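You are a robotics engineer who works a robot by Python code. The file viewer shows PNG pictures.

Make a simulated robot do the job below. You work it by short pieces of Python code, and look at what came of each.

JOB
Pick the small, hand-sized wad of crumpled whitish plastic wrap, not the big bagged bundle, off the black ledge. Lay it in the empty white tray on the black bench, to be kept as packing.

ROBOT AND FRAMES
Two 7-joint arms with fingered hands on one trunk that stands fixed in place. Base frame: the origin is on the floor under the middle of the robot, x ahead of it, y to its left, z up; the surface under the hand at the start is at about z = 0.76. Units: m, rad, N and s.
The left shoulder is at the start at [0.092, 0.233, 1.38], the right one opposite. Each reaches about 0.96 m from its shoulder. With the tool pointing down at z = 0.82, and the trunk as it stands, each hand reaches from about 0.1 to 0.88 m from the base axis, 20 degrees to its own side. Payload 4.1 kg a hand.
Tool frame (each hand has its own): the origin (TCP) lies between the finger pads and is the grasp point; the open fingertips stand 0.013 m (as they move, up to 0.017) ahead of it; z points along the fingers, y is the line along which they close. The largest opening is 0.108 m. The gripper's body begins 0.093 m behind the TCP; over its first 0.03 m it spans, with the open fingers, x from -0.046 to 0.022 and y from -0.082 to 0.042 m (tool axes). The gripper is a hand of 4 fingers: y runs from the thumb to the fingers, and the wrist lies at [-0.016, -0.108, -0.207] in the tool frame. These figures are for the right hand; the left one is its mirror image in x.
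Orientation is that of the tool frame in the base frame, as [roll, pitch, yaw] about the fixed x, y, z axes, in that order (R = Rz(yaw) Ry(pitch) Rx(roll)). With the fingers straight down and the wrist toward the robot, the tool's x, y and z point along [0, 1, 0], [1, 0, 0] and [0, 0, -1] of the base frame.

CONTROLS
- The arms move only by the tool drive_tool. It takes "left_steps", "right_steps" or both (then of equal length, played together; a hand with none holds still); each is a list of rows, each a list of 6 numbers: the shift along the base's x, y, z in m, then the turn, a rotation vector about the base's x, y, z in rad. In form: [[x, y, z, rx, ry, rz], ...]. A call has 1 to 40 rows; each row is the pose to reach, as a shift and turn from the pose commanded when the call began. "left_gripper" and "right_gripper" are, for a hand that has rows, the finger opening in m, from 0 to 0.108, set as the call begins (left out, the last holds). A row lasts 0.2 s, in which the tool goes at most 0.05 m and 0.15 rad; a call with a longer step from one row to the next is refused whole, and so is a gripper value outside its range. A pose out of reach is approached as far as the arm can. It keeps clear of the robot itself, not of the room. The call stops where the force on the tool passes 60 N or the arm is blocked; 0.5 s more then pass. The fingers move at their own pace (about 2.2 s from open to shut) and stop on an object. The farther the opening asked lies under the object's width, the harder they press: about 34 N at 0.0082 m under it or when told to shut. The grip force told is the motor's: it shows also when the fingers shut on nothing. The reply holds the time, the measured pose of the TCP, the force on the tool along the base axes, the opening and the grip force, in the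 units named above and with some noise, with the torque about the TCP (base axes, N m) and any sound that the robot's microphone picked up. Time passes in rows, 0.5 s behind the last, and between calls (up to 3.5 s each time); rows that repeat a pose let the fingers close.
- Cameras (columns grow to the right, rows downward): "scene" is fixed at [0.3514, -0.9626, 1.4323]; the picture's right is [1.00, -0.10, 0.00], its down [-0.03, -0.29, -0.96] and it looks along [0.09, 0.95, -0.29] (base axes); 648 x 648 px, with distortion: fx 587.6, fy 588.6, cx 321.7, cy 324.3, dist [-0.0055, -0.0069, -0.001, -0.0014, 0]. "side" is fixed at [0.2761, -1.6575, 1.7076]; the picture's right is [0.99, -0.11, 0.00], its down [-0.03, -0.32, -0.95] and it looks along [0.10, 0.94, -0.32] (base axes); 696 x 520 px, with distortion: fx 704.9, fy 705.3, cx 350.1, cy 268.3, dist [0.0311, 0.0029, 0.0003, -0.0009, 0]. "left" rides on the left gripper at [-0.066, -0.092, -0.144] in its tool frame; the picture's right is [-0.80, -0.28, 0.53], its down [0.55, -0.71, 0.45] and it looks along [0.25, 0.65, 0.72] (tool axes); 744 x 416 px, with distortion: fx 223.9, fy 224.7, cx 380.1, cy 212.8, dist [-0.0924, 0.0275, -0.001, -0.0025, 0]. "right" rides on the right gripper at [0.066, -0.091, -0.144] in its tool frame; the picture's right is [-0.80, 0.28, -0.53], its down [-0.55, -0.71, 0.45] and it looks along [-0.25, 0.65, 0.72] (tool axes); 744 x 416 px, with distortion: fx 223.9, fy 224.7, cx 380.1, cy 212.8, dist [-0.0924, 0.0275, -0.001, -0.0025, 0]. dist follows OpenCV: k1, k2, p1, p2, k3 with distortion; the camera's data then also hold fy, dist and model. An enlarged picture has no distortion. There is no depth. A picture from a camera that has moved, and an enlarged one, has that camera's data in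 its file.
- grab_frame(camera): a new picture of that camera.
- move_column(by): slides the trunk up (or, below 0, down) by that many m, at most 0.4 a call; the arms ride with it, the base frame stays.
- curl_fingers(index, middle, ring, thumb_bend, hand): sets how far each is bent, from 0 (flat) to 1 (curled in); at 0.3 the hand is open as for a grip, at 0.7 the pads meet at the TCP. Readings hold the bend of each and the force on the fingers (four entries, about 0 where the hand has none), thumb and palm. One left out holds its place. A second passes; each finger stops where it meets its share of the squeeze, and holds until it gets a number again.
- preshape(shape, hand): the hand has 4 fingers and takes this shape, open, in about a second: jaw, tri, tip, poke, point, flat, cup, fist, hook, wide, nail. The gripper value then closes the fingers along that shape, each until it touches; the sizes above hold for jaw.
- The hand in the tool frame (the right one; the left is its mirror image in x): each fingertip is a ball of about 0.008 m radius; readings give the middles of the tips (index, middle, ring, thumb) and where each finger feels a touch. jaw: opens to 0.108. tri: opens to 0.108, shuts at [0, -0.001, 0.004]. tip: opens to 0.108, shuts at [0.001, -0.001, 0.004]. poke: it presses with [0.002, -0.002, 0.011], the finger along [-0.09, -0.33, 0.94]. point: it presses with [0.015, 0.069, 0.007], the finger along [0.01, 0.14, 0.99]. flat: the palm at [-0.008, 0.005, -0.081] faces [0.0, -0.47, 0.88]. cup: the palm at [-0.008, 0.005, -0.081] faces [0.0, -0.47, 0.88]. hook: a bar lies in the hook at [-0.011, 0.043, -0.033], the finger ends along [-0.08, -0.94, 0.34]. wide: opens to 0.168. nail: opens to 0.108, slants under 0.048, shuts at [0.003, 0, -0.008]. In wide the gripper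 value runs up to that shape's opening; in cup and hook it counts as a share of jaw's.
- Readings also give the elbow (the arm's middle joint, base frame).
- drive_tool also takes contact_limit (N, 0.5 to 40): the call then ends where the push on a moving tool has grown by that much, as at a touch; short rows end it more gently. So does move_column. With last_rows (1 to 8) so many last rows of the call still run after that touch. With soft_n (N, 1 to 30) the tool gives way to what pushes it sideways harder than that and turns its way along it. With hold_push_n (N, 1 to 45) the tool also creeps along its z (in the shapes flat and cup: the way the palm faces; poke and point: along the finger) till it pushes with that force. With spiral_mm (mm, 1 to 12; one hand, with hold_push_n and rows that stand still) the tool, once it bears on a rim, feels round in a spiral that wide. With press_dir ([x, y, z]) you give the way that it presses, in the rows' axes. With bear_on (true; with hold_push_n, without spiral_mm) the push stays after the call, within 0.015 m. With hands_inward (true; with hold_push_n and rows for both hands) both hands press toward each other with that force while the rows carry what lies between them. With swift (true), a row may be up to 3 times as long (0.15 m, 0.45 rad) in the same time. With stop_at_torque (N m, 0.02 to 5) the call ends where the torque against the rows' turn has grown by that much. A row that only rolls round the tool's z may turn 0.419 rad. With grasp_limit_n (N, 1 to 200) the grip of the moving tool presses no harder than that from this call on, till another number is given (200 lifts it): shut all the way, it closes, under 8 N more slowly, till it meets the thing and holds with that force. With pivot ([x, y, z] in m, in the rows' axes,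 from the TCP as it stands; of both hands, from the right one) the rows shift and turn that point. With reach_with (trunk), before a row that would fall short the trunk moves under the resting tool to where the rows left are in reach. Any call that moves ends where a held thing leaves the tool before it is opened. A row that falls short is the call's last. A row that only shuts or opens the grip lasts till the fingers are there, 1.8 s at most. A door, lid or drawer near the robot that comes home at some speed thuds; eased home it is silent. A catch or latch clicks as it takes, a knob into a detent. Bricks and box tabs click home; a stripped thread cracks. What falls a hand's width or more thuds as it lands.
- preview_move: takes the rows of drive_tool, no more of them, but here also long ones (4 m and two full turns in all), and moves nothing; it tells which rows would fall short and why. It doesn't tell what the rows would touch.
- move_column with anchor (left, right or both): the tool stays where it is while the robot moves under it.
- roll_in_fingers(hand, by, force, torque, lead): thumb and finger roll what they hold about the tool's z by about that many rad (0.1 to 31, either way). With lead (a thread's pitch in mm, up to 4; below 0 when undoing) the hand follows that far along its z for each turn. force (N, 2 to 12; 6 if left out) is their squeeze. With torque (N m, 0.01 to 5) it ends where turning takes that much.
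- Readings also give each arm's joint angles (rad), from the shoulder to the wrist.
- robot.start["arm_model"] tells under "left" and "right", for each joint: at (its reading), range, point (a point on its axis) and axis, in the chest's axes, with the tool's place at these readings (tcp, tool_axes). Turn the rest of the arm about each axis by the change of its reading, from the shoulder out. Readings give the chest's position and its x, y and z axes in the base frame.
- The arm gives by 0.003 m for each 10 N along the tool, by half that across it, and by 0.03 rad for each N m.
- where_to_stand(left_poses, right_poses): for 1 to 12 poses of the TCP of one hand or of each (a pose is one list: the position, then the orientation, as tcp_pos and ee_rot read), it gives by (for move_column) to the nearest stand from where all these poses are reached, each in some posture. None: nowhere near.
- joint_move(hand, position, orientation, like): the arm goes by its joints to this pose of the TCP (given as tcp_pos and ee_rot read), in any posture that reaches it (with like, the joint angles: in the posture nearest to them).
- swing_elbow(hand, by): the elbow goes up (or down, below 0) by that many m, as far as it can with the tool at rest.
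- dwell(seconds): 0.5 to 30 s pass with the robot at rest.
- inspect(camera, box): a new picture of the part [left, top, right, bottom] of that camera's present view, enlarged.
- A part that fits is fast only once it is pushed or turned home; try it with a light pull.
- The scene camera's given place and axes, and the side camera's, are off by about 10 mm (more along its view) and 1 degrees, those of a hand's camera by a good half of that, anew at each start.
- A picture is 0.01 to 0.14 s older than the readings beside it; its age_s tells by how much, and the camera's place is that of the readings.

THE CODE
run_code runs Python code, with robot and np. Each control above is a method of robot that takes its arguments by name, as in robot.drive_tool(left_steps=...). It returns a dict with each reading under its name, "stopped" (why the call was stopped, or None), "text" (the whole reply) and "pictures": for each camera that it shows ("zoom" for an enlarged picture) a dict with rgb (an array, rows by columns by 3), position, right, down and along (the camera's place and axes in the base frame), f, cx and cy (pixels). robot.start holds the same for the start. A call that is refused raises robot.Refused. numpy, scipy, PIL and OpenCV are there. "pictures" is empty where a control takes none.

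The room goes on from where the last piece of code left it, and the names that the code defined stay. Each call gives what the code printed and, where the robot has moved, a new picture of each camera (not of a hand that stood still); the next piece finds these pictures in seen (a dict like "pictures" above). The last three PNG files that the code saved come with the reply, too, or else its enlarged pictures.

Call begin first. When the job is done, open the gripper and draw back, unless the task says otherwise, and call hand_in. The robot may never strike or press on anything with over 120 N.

Request:
begin()

```text
The code runs in /workdir/runs/start0.
time_s: 0.0
left_tcp_pos: [0.6044, 0.1723, 1.3888]
left_ee_rot: [-3.14, 0.001, 1.57]
left_ft_force: [-0.9, -0.9, -0.4]
left_torque: [0.02, 0.04, 0.0]
left_opening: 0.1074
left_gripper_force: 0.1
left_shape: jaw
left_bend: [0.3, 0.3, 0.3, 0.3]
left_finger forces: [0.0, 0.1, 0.0, 0.0, 0.0, 0.0]
left_fingertips: [[-0.0091, 0.0605, 0.0041], [0.01, 0.0611, 0.0039], [0.0281, 0.0622, -0.0001], [0.0066, -0.0618, 0.0018]]
left_joint angles: [1.489, 1.098, -0.841, 2.152, 1.316, -1.73, 1.309]
left_elbow: [0.3754, 0.481, 1.454]
right_tcp_pos: [0.3647, -0.1943, 1.4986]
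right_ee_rot: [3.141, -0.004, 1.567]
right_ft_force: [0.6, 0.8, 0.8]
right_torque: [0.03, 0.01, 0.0]
right_opening: 0.1078
right_gripper_force: 0.1
right_shape: jaw
right_bend: [0.3, 0.3, 0.3, 0.3]
right_finger forces: [0.0, 0.1, 0.1, 0.1, 0.0, 0.0]
right_fingertips: [[0.0093, 0.0615, 0.0037], [-0.0097, 0.0623, 0.0041], [-0.028, 0.0628, -0.0004], [-0.0076, -0.0611, 0.0025]]
right_joint angles: [2.026, 1.422, -0.887, 2.105, -1.258, 1.834, -1.913]
right_elbow: [0.2498, -0.5214, 1.5844]
trunk travel left (down, up): [-0.868, 0.072]
chest position: [0.0042, -0.0004, 1.3614]
chest axes: [[1.0, -0.0002, -0.0035], [0.0002, 1.0, 0.0002], [0.0035, -0.0002, 1.0]]
at 0 s; pictures: scene, right, left, side
```

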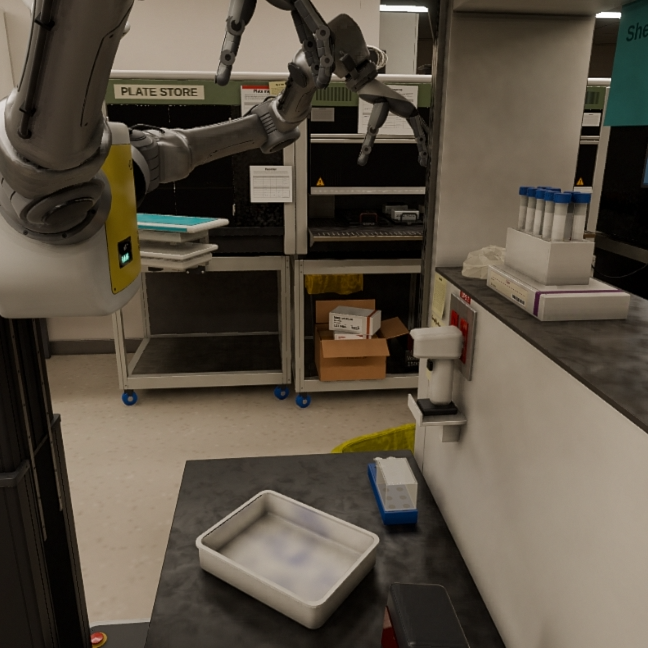

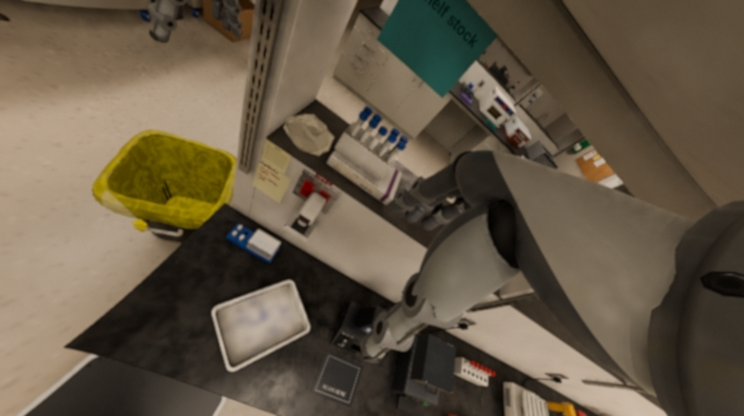

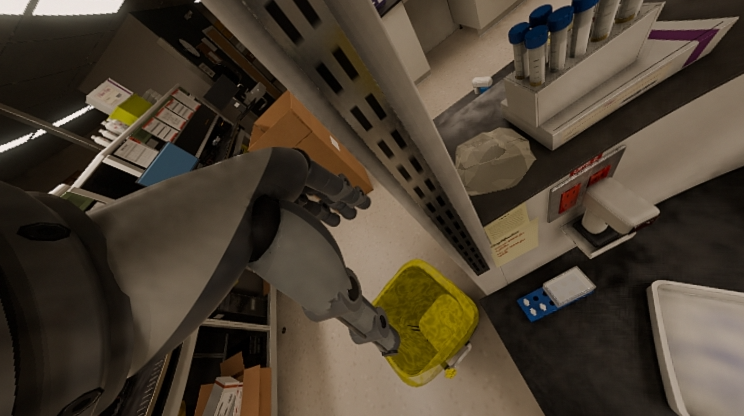

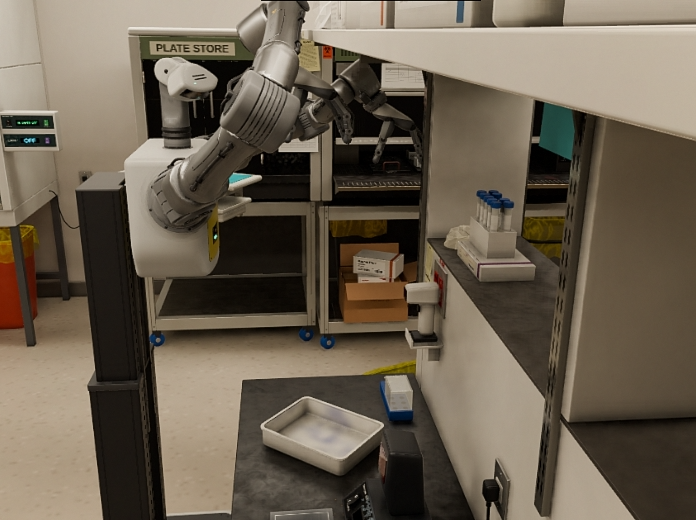

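```python
import numpy as np, cv2
from PIL import Image
print(robot.start.keys())
for k,v in robot.start['pictures'].items():
    print(k,{a:(b if a!='rgb' else b.shape) for a,b in v.items()})
print(robot.start['arm_model'])
Z={}
Z['scene']=robot.inspect(camera='scene',box=[420,170,640,390])['pictures']['zoom']
Z['left']=robot.inspect(camera='left',box=[420,60,620,240])['pictures']['zoom']
Z['right']=robot.inspect(camera='right',box=[240,70,420,220])['pictures']['zoom']
for k,v in Z.items():
    print(k,{a:(b if a!='rgb' else b.shape) for a,b in v.items()})
```

```text
dict_keys(['stopped', 'text', 'time_s', 'left_tcp_pos', 'left_ee_rot', 'left_ft_force', 'left_torque', 'left_opening', 'left_gripper_force', 'left_shape', 'left_bend', 'left_finger forces', 'left_fingertips', 'left_joint angles', 'left_elbow', 'right_tcp_pos', 'right_ee_rot', 'right_ft_force', 'right_torque', 'right_opening', 'right_gripper_force', 'right_shape', 'right_bend', 'right_finger forces', 'right_fingertips', 'right_joint angles', 'right_elbow', 'trunk travel left (down, up)', 'chest position', 'chest axes', 'pictures', 'arm_model'])
scene {'position': array([ 0.3514, -0.9626,  1.4323]), 'right': array([ 0.9952, -0.0978,  0.    ]), 'down': array([-0.0284, -0.2889, -0.9569]), 'along': array([ 0.0936,  0.9523, -0.2903]), 'f': 587.6, 'cx': 321.7, 'cy': 324.3, 'fy': 588.6, 'dist': array([-0.0055, -0.0069, -0.001 , -0.0014,  0.    ]), 'model': 'radial', 'age_s': 0.112, 'rgb': (648, 648, 3)}
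right {'position': array([ 0.2726, -0.1297,  1.6439]), 'right': array([ 0.2829, -0.7989,  0.5307]), 'down': array([-0.7061, -0.548 , -0.4485]), 'along': array([ 0.6491, -0.2478, -0.7192]), 'f': 223.9, 'cx': 380.1, 'cy': 212.8, 'fy': 224.7, 'dist': array([-0.0924,  0.0275, -0.001 , -0.0025,  0.    ]), 'model': 'radial', 'age_s': 0.125, 'rgb': (416, 744, 3)}
left {'position': array([0.5135, 0.1073, 1.5332]), 'right': array([-0.284 , -0.7978, -0.5318]), 'down': array([-0.7062,  0.5492, -0.4469]), 'along': array([ 0.6485,  0.2486, -0.7194]), 'f': 223.9, 'cx': 380.1, 'cy': 212.8, 'fy': 224.7, 'dist': array([-0.0924,  0.0275, -0.001 , -0.0025,  0.    ]), 'model': 'radial', 'age_s': 0.108, 'rgb': (416, 744, 3)}
side {'position': array([ 0.2761, -1.6575,  1.7076]), 'right': array([ 0.9944, -0.1058,  0.    ]), 'down': array([-0.0342, -0.3218, -0.9462]), 'along': array([ 0.1001,  0.9409, -0.3236]), 'f': 704.9, 'cx': 350.1, 'cy': 268.3, 'fy': 705.3, 'dist': array([ 0.0311,  0.0029,  0.0003, -0.0009,  0.    ]), 'model': 'radial', 'age_s': 0.118, 'rgb': (520, 696, 3)}
{'left': {'at': [1.48894, 1.09729, -0.84125, 2.15164, 1.31563, -1.73032, 1.30865], 'range': [[-1.15192, 2.96706], [-0.40143, 2.56563], [-2.56563, 2.56563], [0.03491, 2.51327], [-2.86234, 2.86234], [-2.00713, 2.00713], [-3.00197, 3.00197]], 'point': [[0.0653, 0.1659, 0.0005], [0.0869, 0.2336, 0.0196], [0.1668, 0.3141, 0.0379], [0.3717, 0.4803, 0.0945], [0.4115, 0.3863, 0.1361], [0.4855, 0.1891, 0.2374], [0.5189, 0.1891, 0.1937]], 'axis': [[0.001, -0.9554, -0.2953], [0.0785, -0.2943, 0.9525], [-0.6957, -0.7005, -0.1591], [0.4174, -0.2139, -0.8832], [-0.107, 0.9536, -0.2815], [-0.7678, -0.2592, -0.5859], [-0.6066, 0.0, 0.795]], 'slides': [False, False, False, False, False, False, False], 'tcp': [0.595, 0.1729, 0.0311], 'tool_axes':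 [[0.0, 1.0, 0.0], [1.0, 0.0, 0.0061], [0.0061, 0.0, -1.0]]}, 'right': {'at': [2.02633, 1.42192, -0.8861, 2.10504, -1.25821, 1.83417, -1.91288], 'range': [[-1.15192, 2.96706], [-0.40143, 2.56563], [-2.56563, 2.56563], [0.03491, 2.51327], [-2.86234, 2.86234], [-2.00713, 2.00713], [-3.00197, 3.00197]], 'point': [[0.0653, -0.1654, 0.0006], [0.0847, -0.2297, 0.0306], [0.1293, -0.3221, 0.0823], [0.2442, -0.5194, 0.2262], [0.2709, -0.4359, 0.2931], [0.2446, -0.2099, 0.3469], [0.278, -0.2099, 0.3032]], 'axis': [[-0.001, -0.9553, 0.2957], [0.4428, -0.2656, -0.8564], [0.3881, -0.8042, 0.4501], [-0.8542, -0.1306, 0.5033], [0.1001, 0.9085, 0.4056], [-0.7482, 0.3375, -0.5712], [0.6072, 0.0012, -0.7946]], 'slides': [False, False, False, False, False, False, False], 'tcp': [0.3542, -0.1934, 0.1407], 'tool_axes': [[0.001, 1.0, 0.0022], [1.0, -0.001, 0.0067], [0.0067, 0.0022, -1.0]]}}
scene {'position': array([ 0.3514, -0.9626,  1.4323]), 'right': array([ 0.9952, -0.0978,  0.    ]), 'down': array([-0.0284, -0.2889, -0.9569]), 'along': array([ 0.0936,  0.9523, -0.2903]), 'f': 1719.4, 'cx': -288.0, 'cy': 453.3, 'age_s': 0.112, 'rgb': (648, 648, 3)}
left {'position': array([0.5135, 0.1073, 1.5332]), 'right': array([-0.284 , -0.7978, -0.5318]), 'down': array([-0.7062,  0.5492, -0.4469]), 'along': array([ 0.6485,  0.2486, -0.7194]), 'f': 478.8, 'cx': 48.8, 'cy': 353.0, 'age_s': 0.108, 'rgb': (417, 744, 3)}
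right {'position': array([ 0.2726, -0.1297,  1.6439]), 'right': array([ 0.2829, -0.7989,  0.5307]), 'down': array([-0.7061, -0.548 , -0.4485]), 'along': array([ 0.6491, -0.2478, -0.7192]), 'f': 590.9, 'cx': 512.0, 'cy': 397.1, 'age_s': 0.125, 'rgb': (417, 744, 3)}
at 0 s; pictures: 002_zoom.png, 003_zoom.png, 004_zoom.png
```

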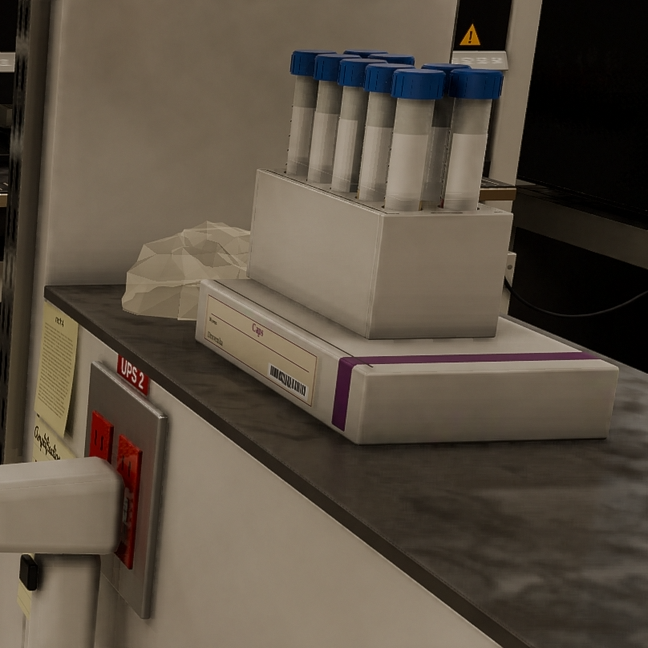

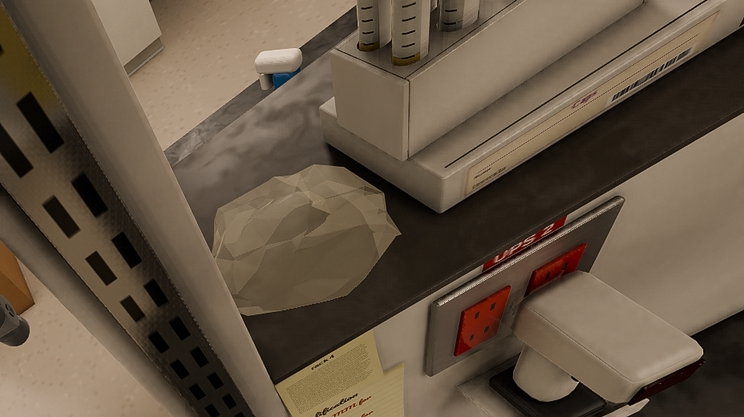

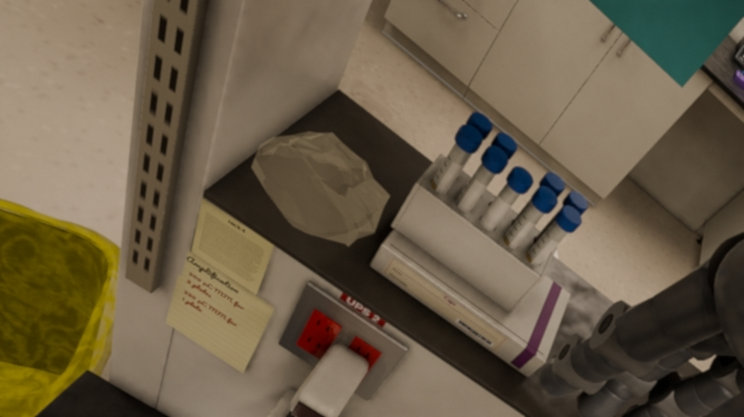

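```python
S=robot.start['pictures']
def ray(c,u,v):
    fy=c.get('fy',c['f'])
    if 'dist' in c:
        K=np.array([[c['f'],0,c['cx']],[0,fy,c['cy']],[0,0,1]])
        p=cv2.undistortPointsIter(np.array([[[u,v]]],float),K,np.array(c['dist'],float),None,None,(3,100,1e-9))[0,0]
    else: p=((u-c['cx'])/c['f'],(v-c['cy'])/fy)
    d=np.array(c['right'])*p[0]+np.array(c['down'])*p[1]+np.array(c['along'])
    return np.array(c['position']),d/np.linalg.norm(d)
def tri(*obs):
    A=np.zeros((3,3));b=np.zeros(3);rs=[ray(*o) for o in obs]
    for o,d in rs:
        M=np.eye(3)-np.outer(d,d);A+=M;b+=M@o
    p=np.linalg.solve(A,b)
    return p.round(4),[round(float(np.linalg.norm(np.cross(p-o,d))),4) for o,d in rs]
def onz(c,u,v,z):
    o,d=ray(c,u,v);return (o+d*(z-o[2])/d[2]).round(4)
def proj(c,P):
    P=np.atleast_2d(P)-np.array(c['position'])
    X=np.stack([P@np.array(c['right']),P@np.array(c['down']),P@np.array(c['along'])],1)
    K=np.array([[c['f'],0,c['cx']],[0,c.get('fy',c['f']),c['cy']],[0,0,1]])
    return cv2.projectPoints(X,np.zeros(3),np.zeros(3),K,np.array(c.get('dist',np.zeros(5)),float))[0][:,0]
s,l,r=Z['scene'],Z['left'],Z['right']
print('box near-left bottom corner',tri((s,196,340),(l,441,213),(r,371,266)))
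print('rack near-left top corner',tri((s,257,170),(l,409,80),(r,417,182)))
print('ledge corner',tri((s,45,287),(r,204,192)))
print('UPS label',tri((s,133,374),(l,524,245),(r,362,309)))
print('wad',tri((s,205,270),(l,305,240),(r,320,186)))
print('box near right bottom',tri((s,358,443),(r,533,379)))
print('tray corners')
for a,b in [((266,490),(212,308)),((380,538),(292,279)),((315,609),(311,326)),((195,541),(229,373))]:
    print(tri((S['scene'],*a),(S['right'],*b)))
Z['side']=robot.inspect(camera='side',box=[400,150,600,300])['pictures']['zoom']
Z['r2']=robot.inspect(camera='right',box=[170,200,430,410])['pictures']['zoom']
```

```text
box near-left bottom corner (array([ 0.7051, -0.0804,  1.2131]), [0.0069, 0.0109, 0.0126])
rack near-left top corner (array([ 0.7325, -0.0774,  1.3054]), [0.0062, 0.009, 0.0102])
ledge corner (array([0.6533, 0.0514, 1.2213]), [0.0038, 0.0038])
UPS label (array([ 0.6641, -0.0978,  1.1992]), [0.0069, 0.0103, 0.0118])
wad (array([ 0.7336, -0.0034,  1.2355]), [0.0078, 0.0083, 0.0108])
box near right bottom (array([ 0.6931, -0.2897,  1.2223]), [0.0018, 0.0018])
tray corners
(array([ 0.3395, -0.0472,  0.8495]), [0.0029, 0.0029])
(array([ 0.5157, -0.1986,  0.8491]), [0.0022, 0.0022])
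(array([ 0.4074, -0.3289,  0.8448]), [0.0024, 0.0024])
(array([ 0.2266, -0.1795,  0.8512]), [0.0059, 0.0059])
at 0 s; pictures: 005_zoom.png, 006_zoom.png
```

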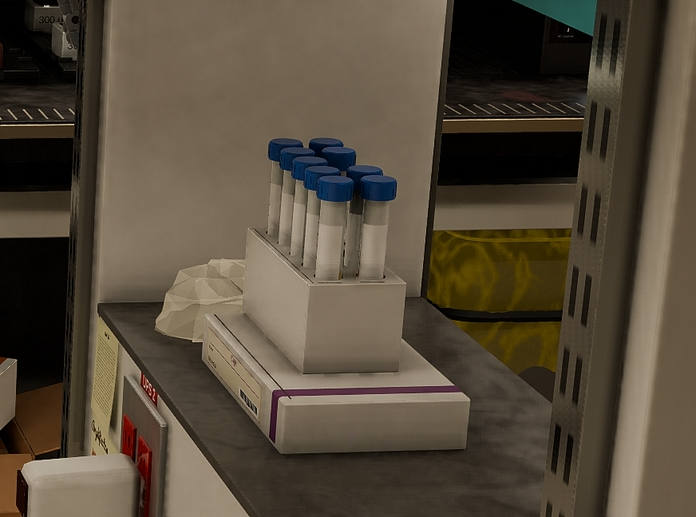

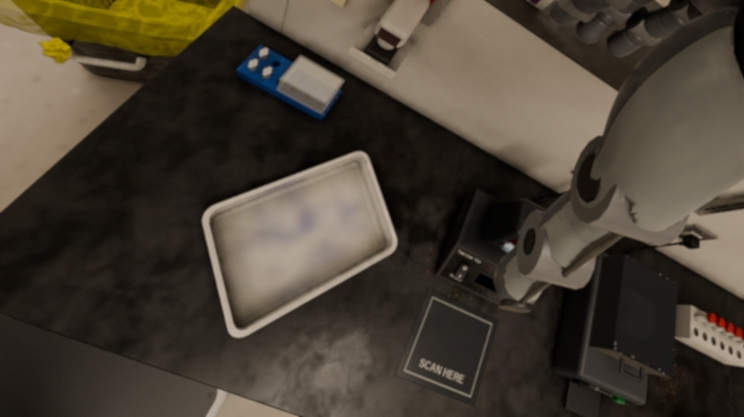

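```python
Z['side2']=robot.inspect(camera='side',box=[250,0,600,200])['pictures']['zoom']
Z['sc2']=robot.inspect(camera='scene',box=[300,0,648,300])['pictures']['zoom']
Image.fromarray(cv2.resize(S['right']['rgb'],None,fx=2,fy=2,interpolation=cv2.INTER_CUBIC)).save('a.png')
Image.fromarray(Z['side2']['rgb']).save('b.png')
Image.fromarray(Z['sc2']['rgb']).save('c.png')
```

```text
at 0 s; pictures: a.png, b.png, c.png
```

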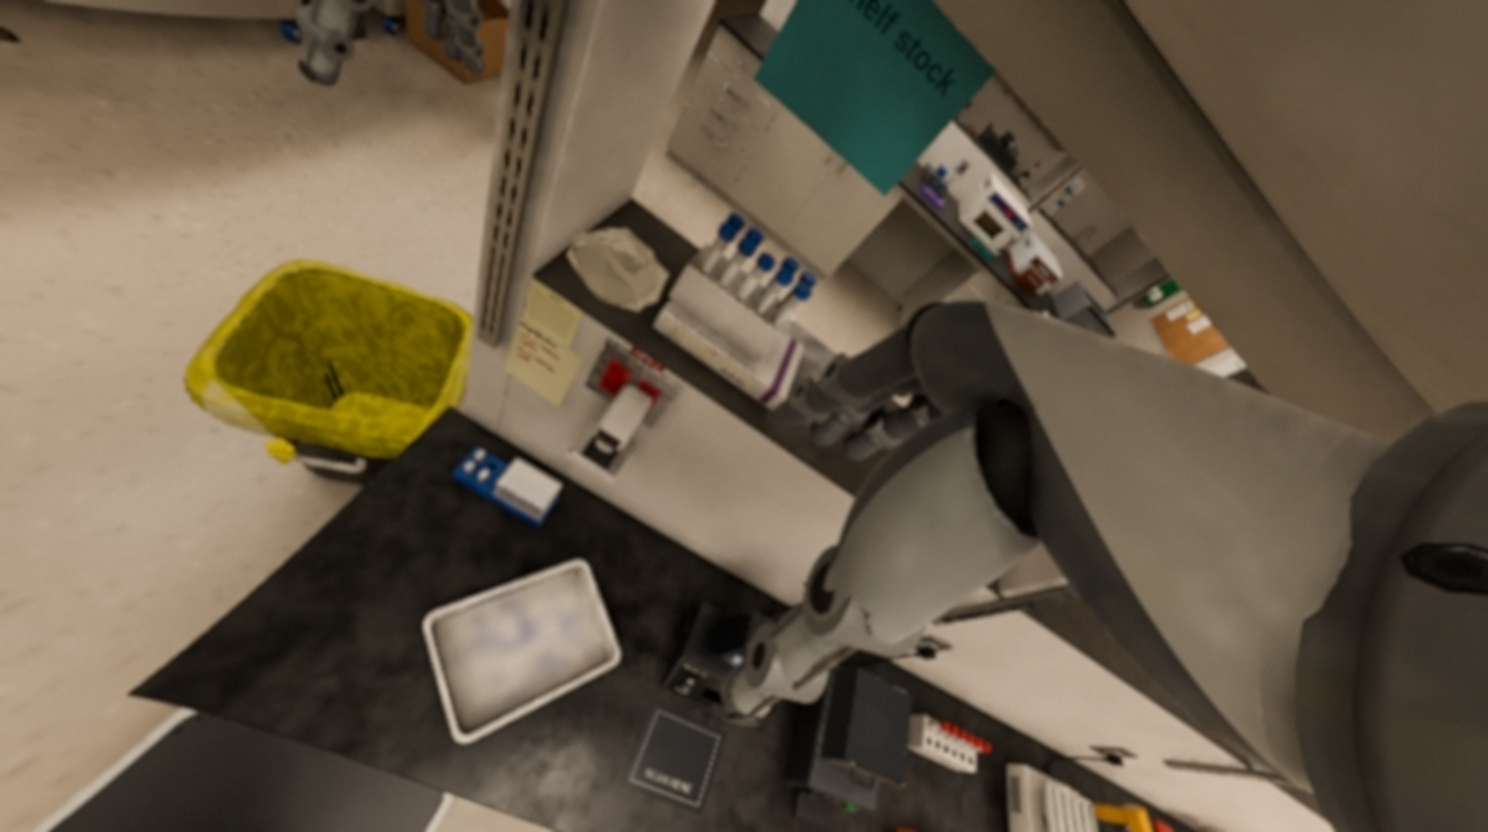

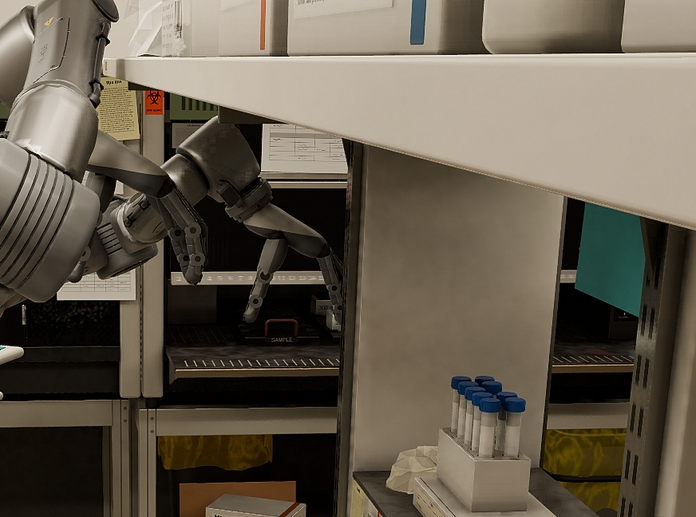

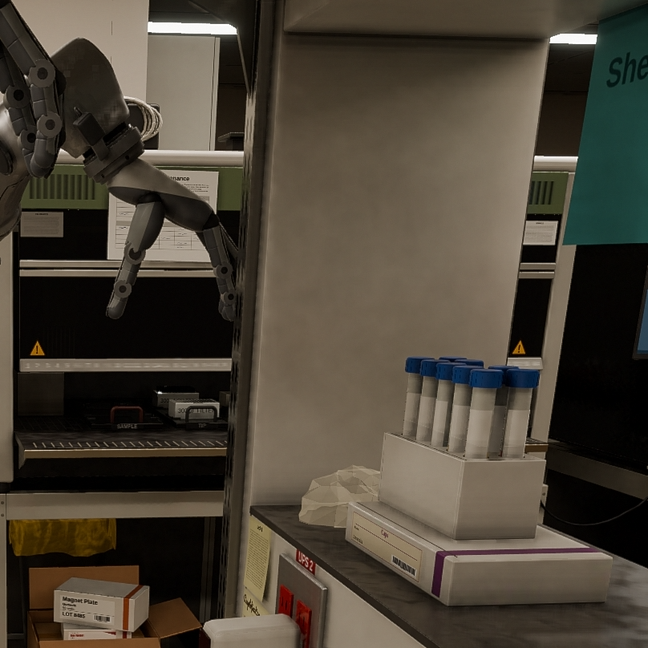

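```python
from scipy.spatial.transform import Rotation as Rot
st={'r':robot.start}
def upd(o): st['r']=o; return o
def pose(h='right'):
    o=st['r'];return np.array(o[h+'_tcp_pos']),Rot.from_euler('xyz',o[h+'_ee_rot'])
R0=Rot.from_matrix(np.array([[0,1,0],[1,0,0],[0,0,-1.]]).T)
def ori(yaw=0,pitch=0,roll=0):
    # pitch>0: fingers lean forward; roll>0: fingers lean to the left
    return Rot.from_euler('z',yaw,degrees=True)*Rot.from_euler('y',-pitch,degrees=True)*Rot.from_euler('x',roll,degrees=True)*R0
def rows(p,R,h='right',step=0.02,rstep=0.06,hold=1):
    p0,Rr=pose(h);d=np.array(p)-p0;w=(R*Rr.inv()).as_rotvec() if R is not None else np.zeros(3)
    n=int(max(1,np.ceil(np.linalg.norm(d)/step),np.ceil(np.linalg.norm(w)/rstep)))
    n=min(n,40-hold)
    L=[list(map(float,np.r_[d,w]*(i+1)/n)) for i in range(n)]
    return L+[L[-1]]*hold
def show(o,h='right'):
    print('t',o['time_s'],'stopped',o['stopped'],{k:o[h+'_'+k] for k in ['tcp_pos','ee_rot','ft_force','opening','gripper_force','finger forces','elbow','joint angles']})
def go(p,R=None,h='right',step=0.02,rstep=0.06,hold=1,**kw):
    o=upd(robot.drive_tool(**{h+'_steps':rows(p,R,h,step,rstep,hold)},**kw));show(o,h);return o
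print(robot.preview_move(right_steps=rows([0.365,-0.16,1.33],ori(15)))['text'])
o=go([0.365,-0.16,1.33],ori(15))
V=[]
V.append(robot.grab_frame(camera='right')['pictures']['right'])
print(robot.preview_move(right_steps=rows([0.52,-0.10,1.33],ori(15)))['text'])
print(robot.where_to_stand(right_poses=[[0.73,-0.005,1.235]+list(ori(15,10).as_euler('xyz')),[0.37,-0.19,0.85]+list(ori(0).as_euler('xyz'))])['text'])
```

```text
every row is in reach
right fingertips at the last pose, as now bent (base frame): [[0.42, -0.135, 1.327], [0.426, -0.153, 1.327], [0.43, -0.17, 1.331], [0.306, -0.182, 1.329]]
t 3.1 stopped None {'tcp_pos': [0.3618, -0.1615, 1.3309], 'ee_rot': [-3.14, -0.002, 1.836], 'ft_force': [-0.5, 0.1, 0.5], 'opening': 0.1078, 'gripper_force': 0.0, 'finger forces': [0.0, 0.0, 0.1, 0.0, 0.1, 0.0], 'elbow': [0.2767, -0.5344, 1.5309], 'joint angles': [1.724, 1.421, -0.93, 2.494, -1.478, 1.456, -1.855]}
every row is in reach
right fingertips at the last pose, as now bent (base frame): [[0.578, -0.073, 1.326], [0.584, -0.092, 1.326], [0.589, -0.109, 1.33], [0.464, -0.12, 1.328]]
by: 0.0
at 3 s; pictures: scene, right, side
```

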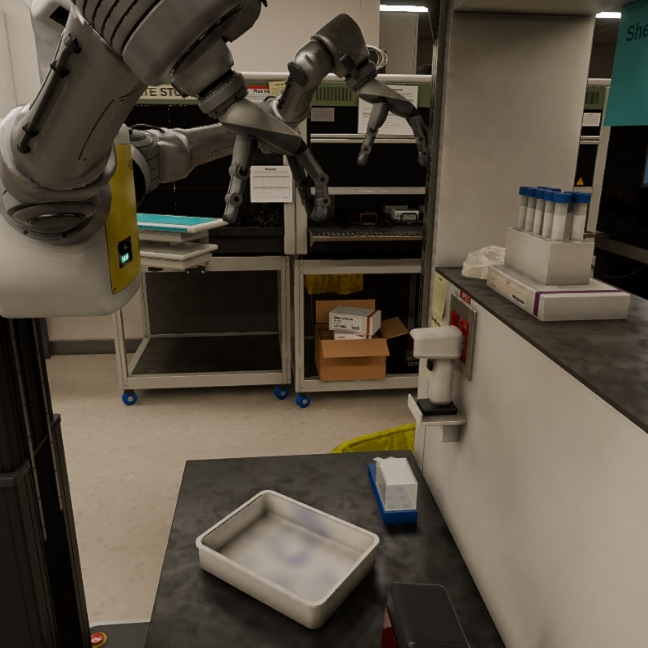

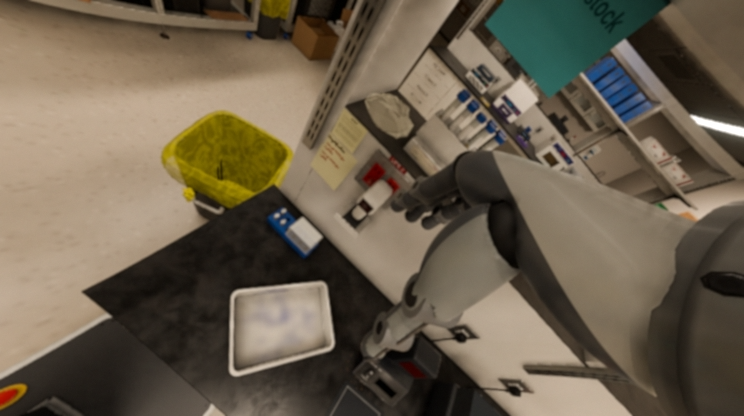

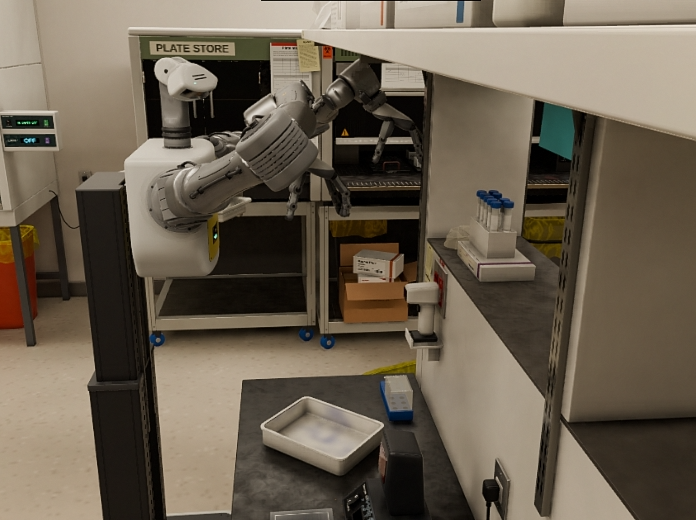

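```python
ZZ=[]
def snap(target=(0.73,-0.02,1.24),half=90,cam='right'):
    c=robot.grab_frame(camera=cam)['pictures'][cam];V.append(c)
    u,v=proj(c,target)[0]
    H,W=c['rgb'].shape[:2]
    hw=half*W/H
    u=min(max(u,hw),W-hw);v=min(max(v,half),H-half)
    z=robot.inspect(camera=cam,box=[int(u-hw),int(v-half),int(u+hw),int(v+half)])['pictures']['zoom'];ZZ.append(z);return z
snap(half=55)
o=go([0.50,-0.14,1.31],ori(20),hold=3); snap(half=70)
o=go([0.54,-0.08,1.27],ori(10,10),hold=3); snap(half=80)
```

```text
t 5.9 stopped None {'tcp_pos': [0.5019, -0.1382, 1.3098], 'ee_rot': [3.139, 0.003, 1.917], 'ft_force': [-0.3, 0.4, 0.9], 'opening': 0.1078, 'gripper_force': 0.1, 'finger forces': [0.0, 0.0, 0.0, 0.0, 0.0, 0.0], 'elbow': [0.3335, -0.5142, 1.4884], 'joint angles': [1.585, 1.265, -1.044, 2.147, -1.686, 1.339, -2.183]}
t 7.6 stopped None {'tcp_pos': [0.5395, -0.0801, 1.2685], 'ee_rot': [2.967, 0.002, 1.747], 'ft_force': [0.3, 0.5, 0.2], 'opening': 0.1078, 'gripper_force': 0.1, 'finger forces': [0.0, 0.0, 0.1, 0.0, 0.0, 0.1], 'elbow': [0.3921, -0.4543, 1.4727], 'joint angles': [1.599, 1.04, -1.121, 2.187, -2.054, 1.445, -1.782]}
at 8 s; pictures: scene, right, side, 016_zoom.png, 019_zoom.png, 022_zoom.png
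```

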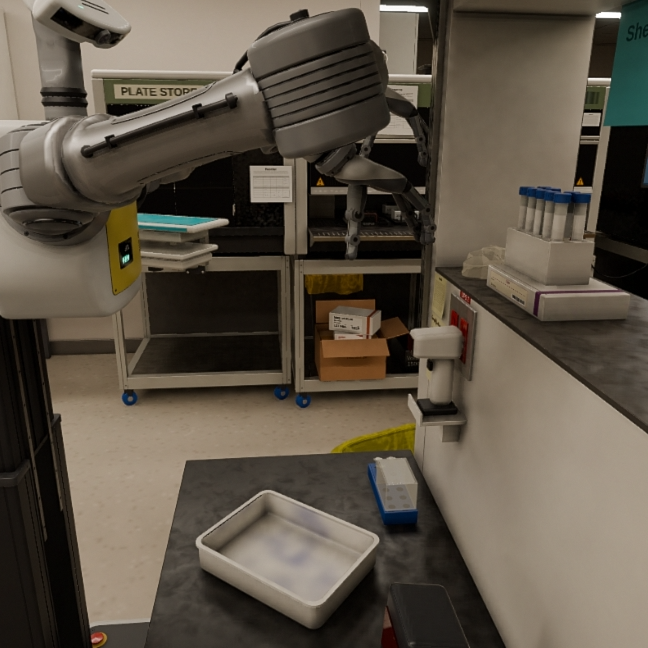

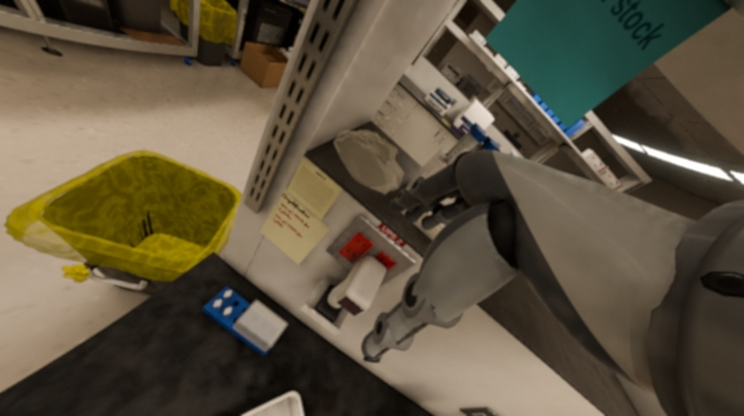

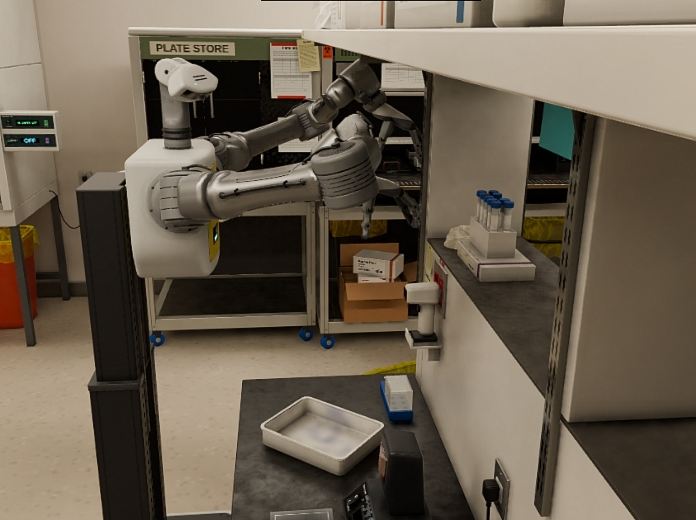

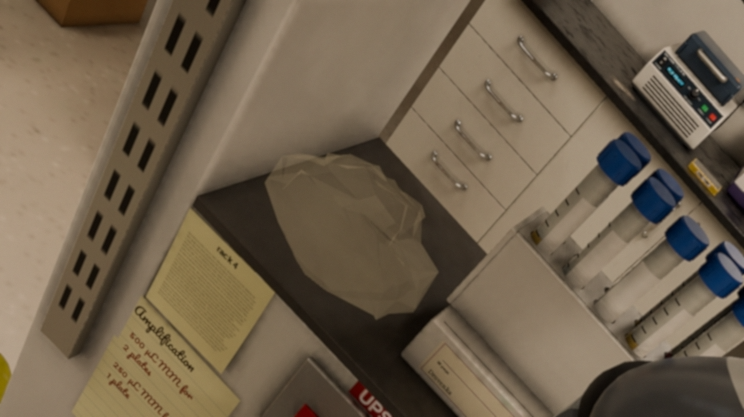

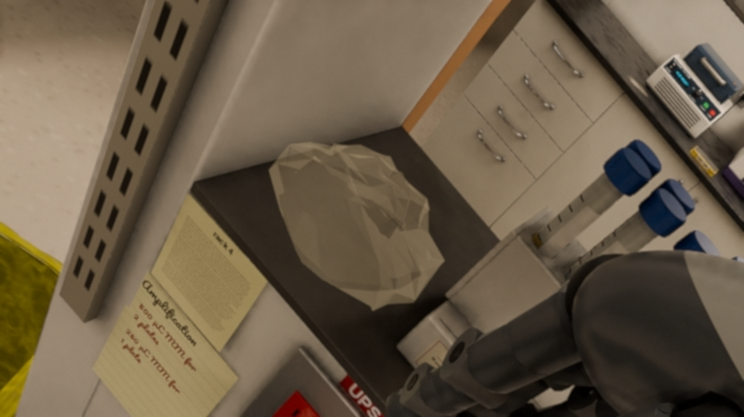

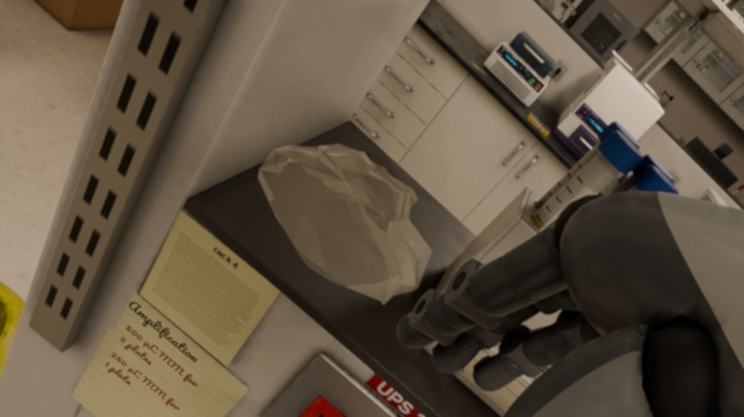

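```python
from scipy.optimize import least_squares
views={'r0':(Z['right'],'right'),'r1':(ZZ[0],'right'),'r2':(ZZ[1],'right'),'r3':(ZZ[2],'right'),'l':(Z['left'],'left'),'s':(Z['scene'],'scene'),'sd':(Z['side'],'side'),'S':(S['scene'],'scene'),'R0':(S['right'],'right'),'R1':(V[0],'right'),'SD':(S['side'],'side'),'L':(S['left'],'left')}
F={'ledgeFront':dict(r0=(204,192),r1=(197,196),r2=(194,182),r3=(187,199),s=(45,286),sd=(98,303)),
'ledgeBack':dict(r0=(339,90),r1=(381,138),r2=(402,126),r3=(351,120),sd=(421,297)),
'boxBot':dict(r0=(371,266),r1=(402,355),r2=(396,346),l=(441,213),s=(196,340),sd=(202,360)),
'note':dict(r0=(273,246),r1=(274,294),r2=(267,282),r3=(279,290),l=(374,329),s=(78,322)),
'plate':dict(r0=(308,281),r1=(309,357),r2=(301,348),r3=(322,352),l=(434,303),s=(91,364)),
'wadtip':dict(r0=(349,246),r1=(377,319),r2=(374,310),r3=(385,303),l=(401,234)),
'rackTop':dict(r0=(417,182),r1=(516,232),r2=(517,235),l=(409,80),s=(257,170),sd=(248,228)),
'rackBot':dict(r0=(392,226),r1=(448,300),r2=(446,294),l=(407,160),s=(247,277),sd=(243,312)),
'rail':dict(r0=(151,291),r1=(70,358),r2=(84,321),r3=(61,352)),
'note2':dict(r0=(274,309),r1=(239,400),r2=(239,377),r3=(247,388),l=(404,363)),
'bench1':dict(S=(186,461),R0=(65,346),R1=(83,291),SD=(242,379)),
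'bench2':dict(S=(412,451),R0=(226,203.5),R1=(275,185),SD=(414,374),L=(477,300)),
'boxR':dict(s=(358,443),r0=(533,379),sd=(280,453)),
}
camn=['right','left','scene','side']
def corr(c,x):
    c=dict(c);M=np.stack([c['right'],c['down'],c['along']],1)
    c['position']=np.array(c['position'])+M@x[:3]
    M=M@Rot.from_rotvec(x[3:]).as_matrix();c['right'],c['down'],c['along']=M.T;return c
def BA():
    names=list(F)
    P0=np.array([tri(*[(views[k][0],*uv) for k,uv in F[n].items()])[0] for n in names])
    def res(x):
        cx=x[:24].reshape(4,6);P=x[24:].reshape(-1,3);r=[]
        cv={k:corr(c,cx[camn.index(n)]) for k,(c,n) in views.items()}
        for n,p in zip(names,P):
            for k,uv in F[n].items(): r+=list((proj(cv[k],p)[0]-uv)/(1.5 if k[0].islower() else 1.0))
        for i in range(4):
            s_=0.55 if i<2 else 1
            r+=list(cx[i,:3]/(0.007*s_))+list(cx[i,3:]/(0.012*s_))
        return np.array(r)
    sol=least_squares(res,np.r_[np.zeros(24),P0.ravel()],loss='soft_l1',x_scale=0.01)
    cx=sol.x[:24].reshape(4,6);print(cx.round(4),'rms',np.sqrt(np.mean(sol.fun**2)))
    cov=np.linalg.inv(sol.jac.T@sol.jac);sd_=np.sqrt(np.diag(cov))[24:].reshape(-1,3)
    for n,p,e in zip(names,sol.x[24:].reshape(-1,3),sd_):print(n,p.round(4),e.round(4))
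    return dict(zip(camn,cx))
CX=BA()
```

```text
[[-0.0034 -0.0029  0.0021  0.0186 -0.0031 -0.0047]
 [ 0.0036 -0.0027 -0.0011  0.0038  0.006  -0.0054]
 [ 0.0048 -0.0038 -0.0099 -0.017   0.0011 -0.0088]
 [ 0.0039 -0.0061  0.0006  0.0046  0.0033 -0.019 ]] rms 0.6774515538860307
ledgeFront [0.6688 0.0691 1.2082] [0.0027 0.0029 0.0033]
ledgeBack [0.9193 0.0707 1.21  ] [0.0034 0.003  0.0032]
boxBot [ 0.7115 -0.0797  1.2101] [0.0024 0.0027 0.0031]
note [ 0.6688 -0.0014  1.2012] [0.0024 0.0027 0.0033]
plate [ 0.6685 -0.0424  1.1876] [0.0024 0.0027 0.0032]
wadtip [ 0.7115 -0.0528  1.2151] [0.0026 0.0027 0.0033]
rackTop [ 0.7376 -0.0777  1.3034] [0.0025 0.0028 0.003 ]
rackBot [ 0.7387 -0.0758  1.2444] [0.0025 0.0028 0.003 ]
rail [0.6538 0.0917 1.0465] [0.0054 0.004  0.0079]
note2 [ 0.6696 -0.0229  1.1218] [0.0026 0.0027 0.0037]
bench1 [0.1783 0.1632 0.7699] [0.0028 0.0044 0.0068]
bench2 [0.6745 0.1684 0.7664] [0.0036 0.0045 0.0056]
boxR [ 0.7096 -0.2809  1.2138] [0.0024 0.0031 0.0031]
at 8 s; pictures: none, as the robot has not moved
```

```python
cv={k:corr(c,CX[n]) for k,(c,n) in views.items()}
sil={'r0':[(252,165),(257,148),(270,137),(310,131),(332,132),(366,162),(374,178),(390,196),(374,232),(349,246),(315,237),(292,226),(268,195)],
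'r1':[(265,184),(280,157),(300,154),(350,154),(378,165),(386,178),(422,205),(425,215),(420,240),(438,272),(413,312),(377,319),(340,298),(305,275),(285,240)],
'r2':[(269,169),(289,144),(320,143),(360,145),(390,157),(396,169),(427,199),(428,232),(444,260),(414,302),(374,310),(335,288),(299,260),(283,220)],
'r3':[(258,170),(273,148),(300,145),(338,144),(364,153),(372,164),(412,188),(417,198),(409,218),(431,250),(418,288),(385,303),(345,287),(307,265),(280,225)],
'l':[(190,290),(213,250),(217,209),(274,177),(296,174),(314,164),(343,167),(383,193),(386,212),(401,234),(368,277),(345,296),(300,307),(243,316),(200,320)],
's':[(122,305),(126,272),(143,244),(182,233),(208,222),(250,231),(400,231),(400,330),(196,320),(160,318),(125,311)],
'sd':[(155,328),(165,293),(180,270),(213,259),(246,260),(380,260),(380,350),(203,342),(170,338)]}
g=np.stack(np.meshgrid(np.arange(.66,.84,.002),np.arange(-.09,.08,.002),np.arange(1.209,1.30,.002),indexing='ij'),-1);G=g.reshape(-1,3)
ok=np.ones(len(G),bool)
for k,p in sil.items():
    m=np.zeros(cv[k]['rgb'].shape[:2],np.uint8);cv2.fillPoly(m,[np.array(p,np.int32)],1);m=cv2.dilate(m,np.ones((3,3),np.uint8))
    uv=np.round(proj(cv[k],G)).astype(int);ins=(uv[:,0]>=0)&(uv[:,0]<m.shape[1])&(uv[:,1]>=0)&(uv[:,1]<m.shape[0])
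    t=np.zeros(len(G),bool);t[ins]=m[uv[ins,1],uv[ins,0]]>0;ok&=t
W=G[ok];print(W.min(0),W.max(0),W.mean(0))
H=np.where(ok.reshape(g.shape[:3]),g[...,2],1.2).max(2)
print('   y  ',' '.join('%3d'%round(y*1000) for y in g[0,::-4,0,1]))
for i in range(g.shape[0]-1,-1,-3):
    print('%.3f '%g[i,0,0,0],' '.join('%3d'%round((h-1.209)*1000) if h>1.205 else '  .' for h in H[i,::-4]))
Z['l2']=robot.inspect(camera='left',box=[440,110,560,210])['pictures']['zoom']
Z['s3']=robot.inspect(camera='scene',box=[430,210,540,320])['pictures']['zoom']
```

```text
[ 0.692 -0.064  1.209] [0.836 0.074 1.265] [ 0.75445161 -0.00139017  1.22864416]
   y    78  70  62  54  46  38  30  22  14   6  -2 -10 -18 -26 -34 -42 -50 -58 -66 -74 -82 -90
0.838    .   .   .   .   .   .   .   .   .   .   .   .   .   .   .   .   .   .   .   .   .   .
0.832    .   .   .   .   .   .   .   .   4   2   2   0   .   .   .   .   .   .   .   .   .   .
0.826    .   .   .   .   .   .   .   4  10   8   6   6   4   2   0   .   .   .   .   .   .   .
0.820    .   .   .   .   .   .   .  14  14  14  12  12  10   8   4   0   .   .   .   .   .   .
0.814    .   .   .   .   .   .   6  22  22  20  18  18  16  12  10   6   2   .   .   .   .   .
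0.808    .   .   .   .   .   .  14  28  28  26  24  22  22  18  14  10   8   .   .   .   .   .
0.802    .   .   .   .   .   4  24  34  32  32  30  30  28  22  18  14  14   .   .   .   .   .
0.796    .   .   .   .   0  16  34  36  34  36  36  34  34  26  22  20  18   .   .   .   .   .
0.790    .   .   .   0   8  24  36  38  36  38  40  40  38  30  24  22  20   .   .   .   .   .
0.784    .   .   4  10  16  34  38  42  40  40  42  44  42  36  28  26  22   .   .   .   .   .
0.778    .   4  10  18  26  36  40  42  42  44  44  46  48  40  30  28  26   4   .   .   .   .
0.772    .   8  16  24  32  38  42  44  44  46  46  48  50  44  32  30  28  12   .   .   .   .
0.766    .  10  18  26  32  40  42  46  46  46  48  48  50  48  34  32  32  22   .   .   .   .
0.760    .  10  18  26  34  40  42  46  48  48  48  50  50  52  38  36  34  24   .   .   .   .
0.754    .   4  20  28  34  42  44  46  48  50  50  50  52  52  40  38  36  24   .   .   .   .
0.748    .   .  20  28  36  40  44  46  48  50  52  52  52  54  42  40  38  24   .   .   .   .
0.742    .   .  22  30  36  38  40  44  46  48  52  54  54  54  46  44  40  26   .   .   .   .
0.736    .   .  22  30  34  36  38  42  44  46  50  52  56  56  48  46  40  24   .   .   .   .
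0.730    .   .  20  30  32  34  36  40  42  44  46  50  52  56  50  48  40   8   .   .   .   .
0.724    .   .   .  26  30  34  36  38  40  42  44  48  50  52  54  50  40   .   .   .   .   .
0.718    .   .   .  16  22  28  34  36  38  40  42  46  48  50  52  54  22   .   .   .   .   .
0.712    .   .   .   .  10  18  22  28  36  40  42  44  46  48  52  54  16   .   .   .   .   .
0.706    .   .   .   .   .   .   .  16  26  32  38  42  44  46  50  36   .   .   .   .   .   .
0.700    .   .   .   .   .   .   .   .   .  14  26  32  38  44  48  32   .   .   .   .   .   .
0.694    .   .   .   .   .   .   .   .   .   .   .  10  20  32  38   .   .   .   .   .   .   .
0.688    .   .   .   .   .   .   .   .   .   .   .   .   .   .   .   .   .   .   .   .   .   .
0.682    .   .   .   .   .   .   .   .   .   .   .   .   .   .   .   .   .   .   .   .   .   .
0.676    .   .   .   .   .   .   .   .   .   .   .   .   .   .   .   .   .   .   .   .   .   .
0.670    .   .   .   .   .   .   .   .   .   .   .   .   .   .   .   .   .   .   .   .   .   .
0.664    .   .   .   .   .   .   .   .   .   .   .   .   .   .   .   .   .   .   .   .   .   .
at 8 s; pictures: 024_zoom.png, 025_zoom.png
```

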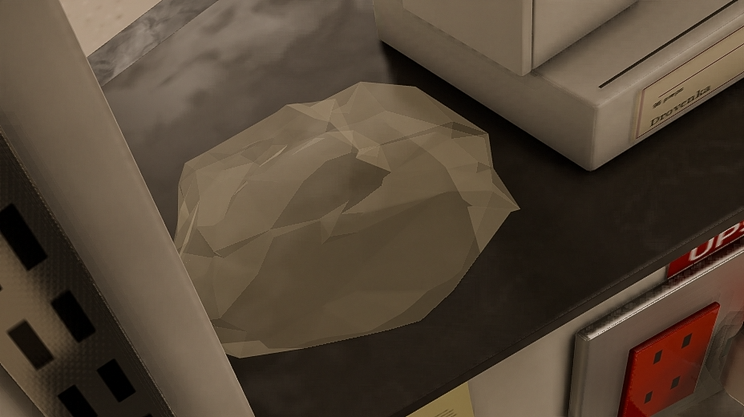

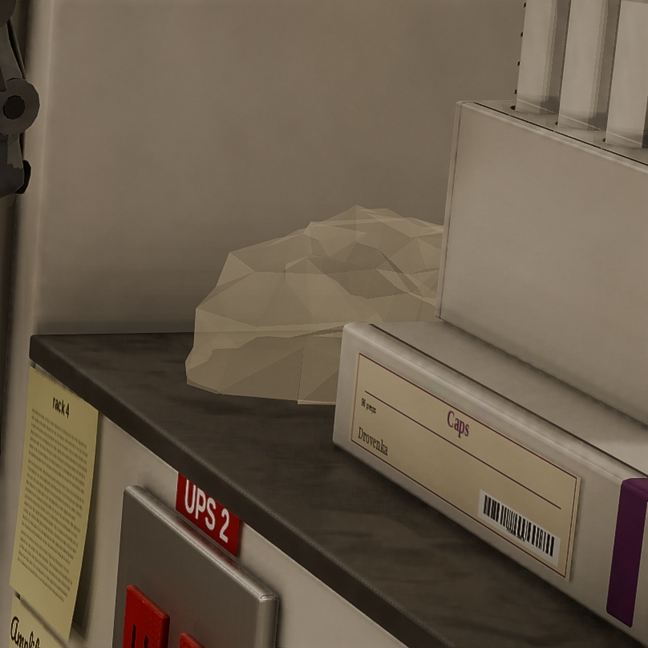

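```python
o=go([0.58,-0.02,1.33],ori(12,0),hold=2)
snap(target=(0.75,0,1.23),half=70)
print(robot.preview_move(right_steps=rows([0.76,-0.01,1.32],ori(12)))['text'])
o=go([0.68,-0.012,1.32],ori(12,0),hold=2,contact_limit=6)
snap(target=(0.75,0,1.23),half=80)
```

```text
t 9.7 stopped None {'tcp_pos': [0.5815, -0.0191, 1.3337], 'ee_rot': [-3.138, -0.001, 1.782], 'ft_force': [0.7, 0.1, 0.6], 'opening': 0.1078, 'gripper_force': 0.1, 'finger forces': [0.1, 0.1, 0.0, 0.0, 0.1, 0.0], 'elbow': [0.4237, -0.3828, 1.4977], 'joint angles': [1.723, 0.862, -1.1, 1.785, -1.808, 1.487, -2.042]}
every row is in reach
right fingertips at the last pose, as now bent (base frame): [[0.816, 0.011, 1.314], [0.821, -0.007, 1.314], [0.825, -0.025, 1.318], [0.7, -0.03, 1.316]]
t 14.3 stopped None {'tcp_pos': [0.6779, -0.0112, 1.317], 'ee_rot': [-3.138, -0.001, 1.782], 'ft_force': [0.2, 0.0, -0.3], 'opening': 0.1078, 'gripper_force': 0.1, 'finger forces': [0.0, 0.0, 0.0, 0.0, 0.0, 0.0], 'elbow': [0.4409, -0.3541, 1.475], 'joint angles': [1.684, 0.761, -1.136, 1.468, -1.855, 1.375, -2.264]}
at 14 s; pictures: scene, right, side, 028_zoom.png, 032_zoom.png
```

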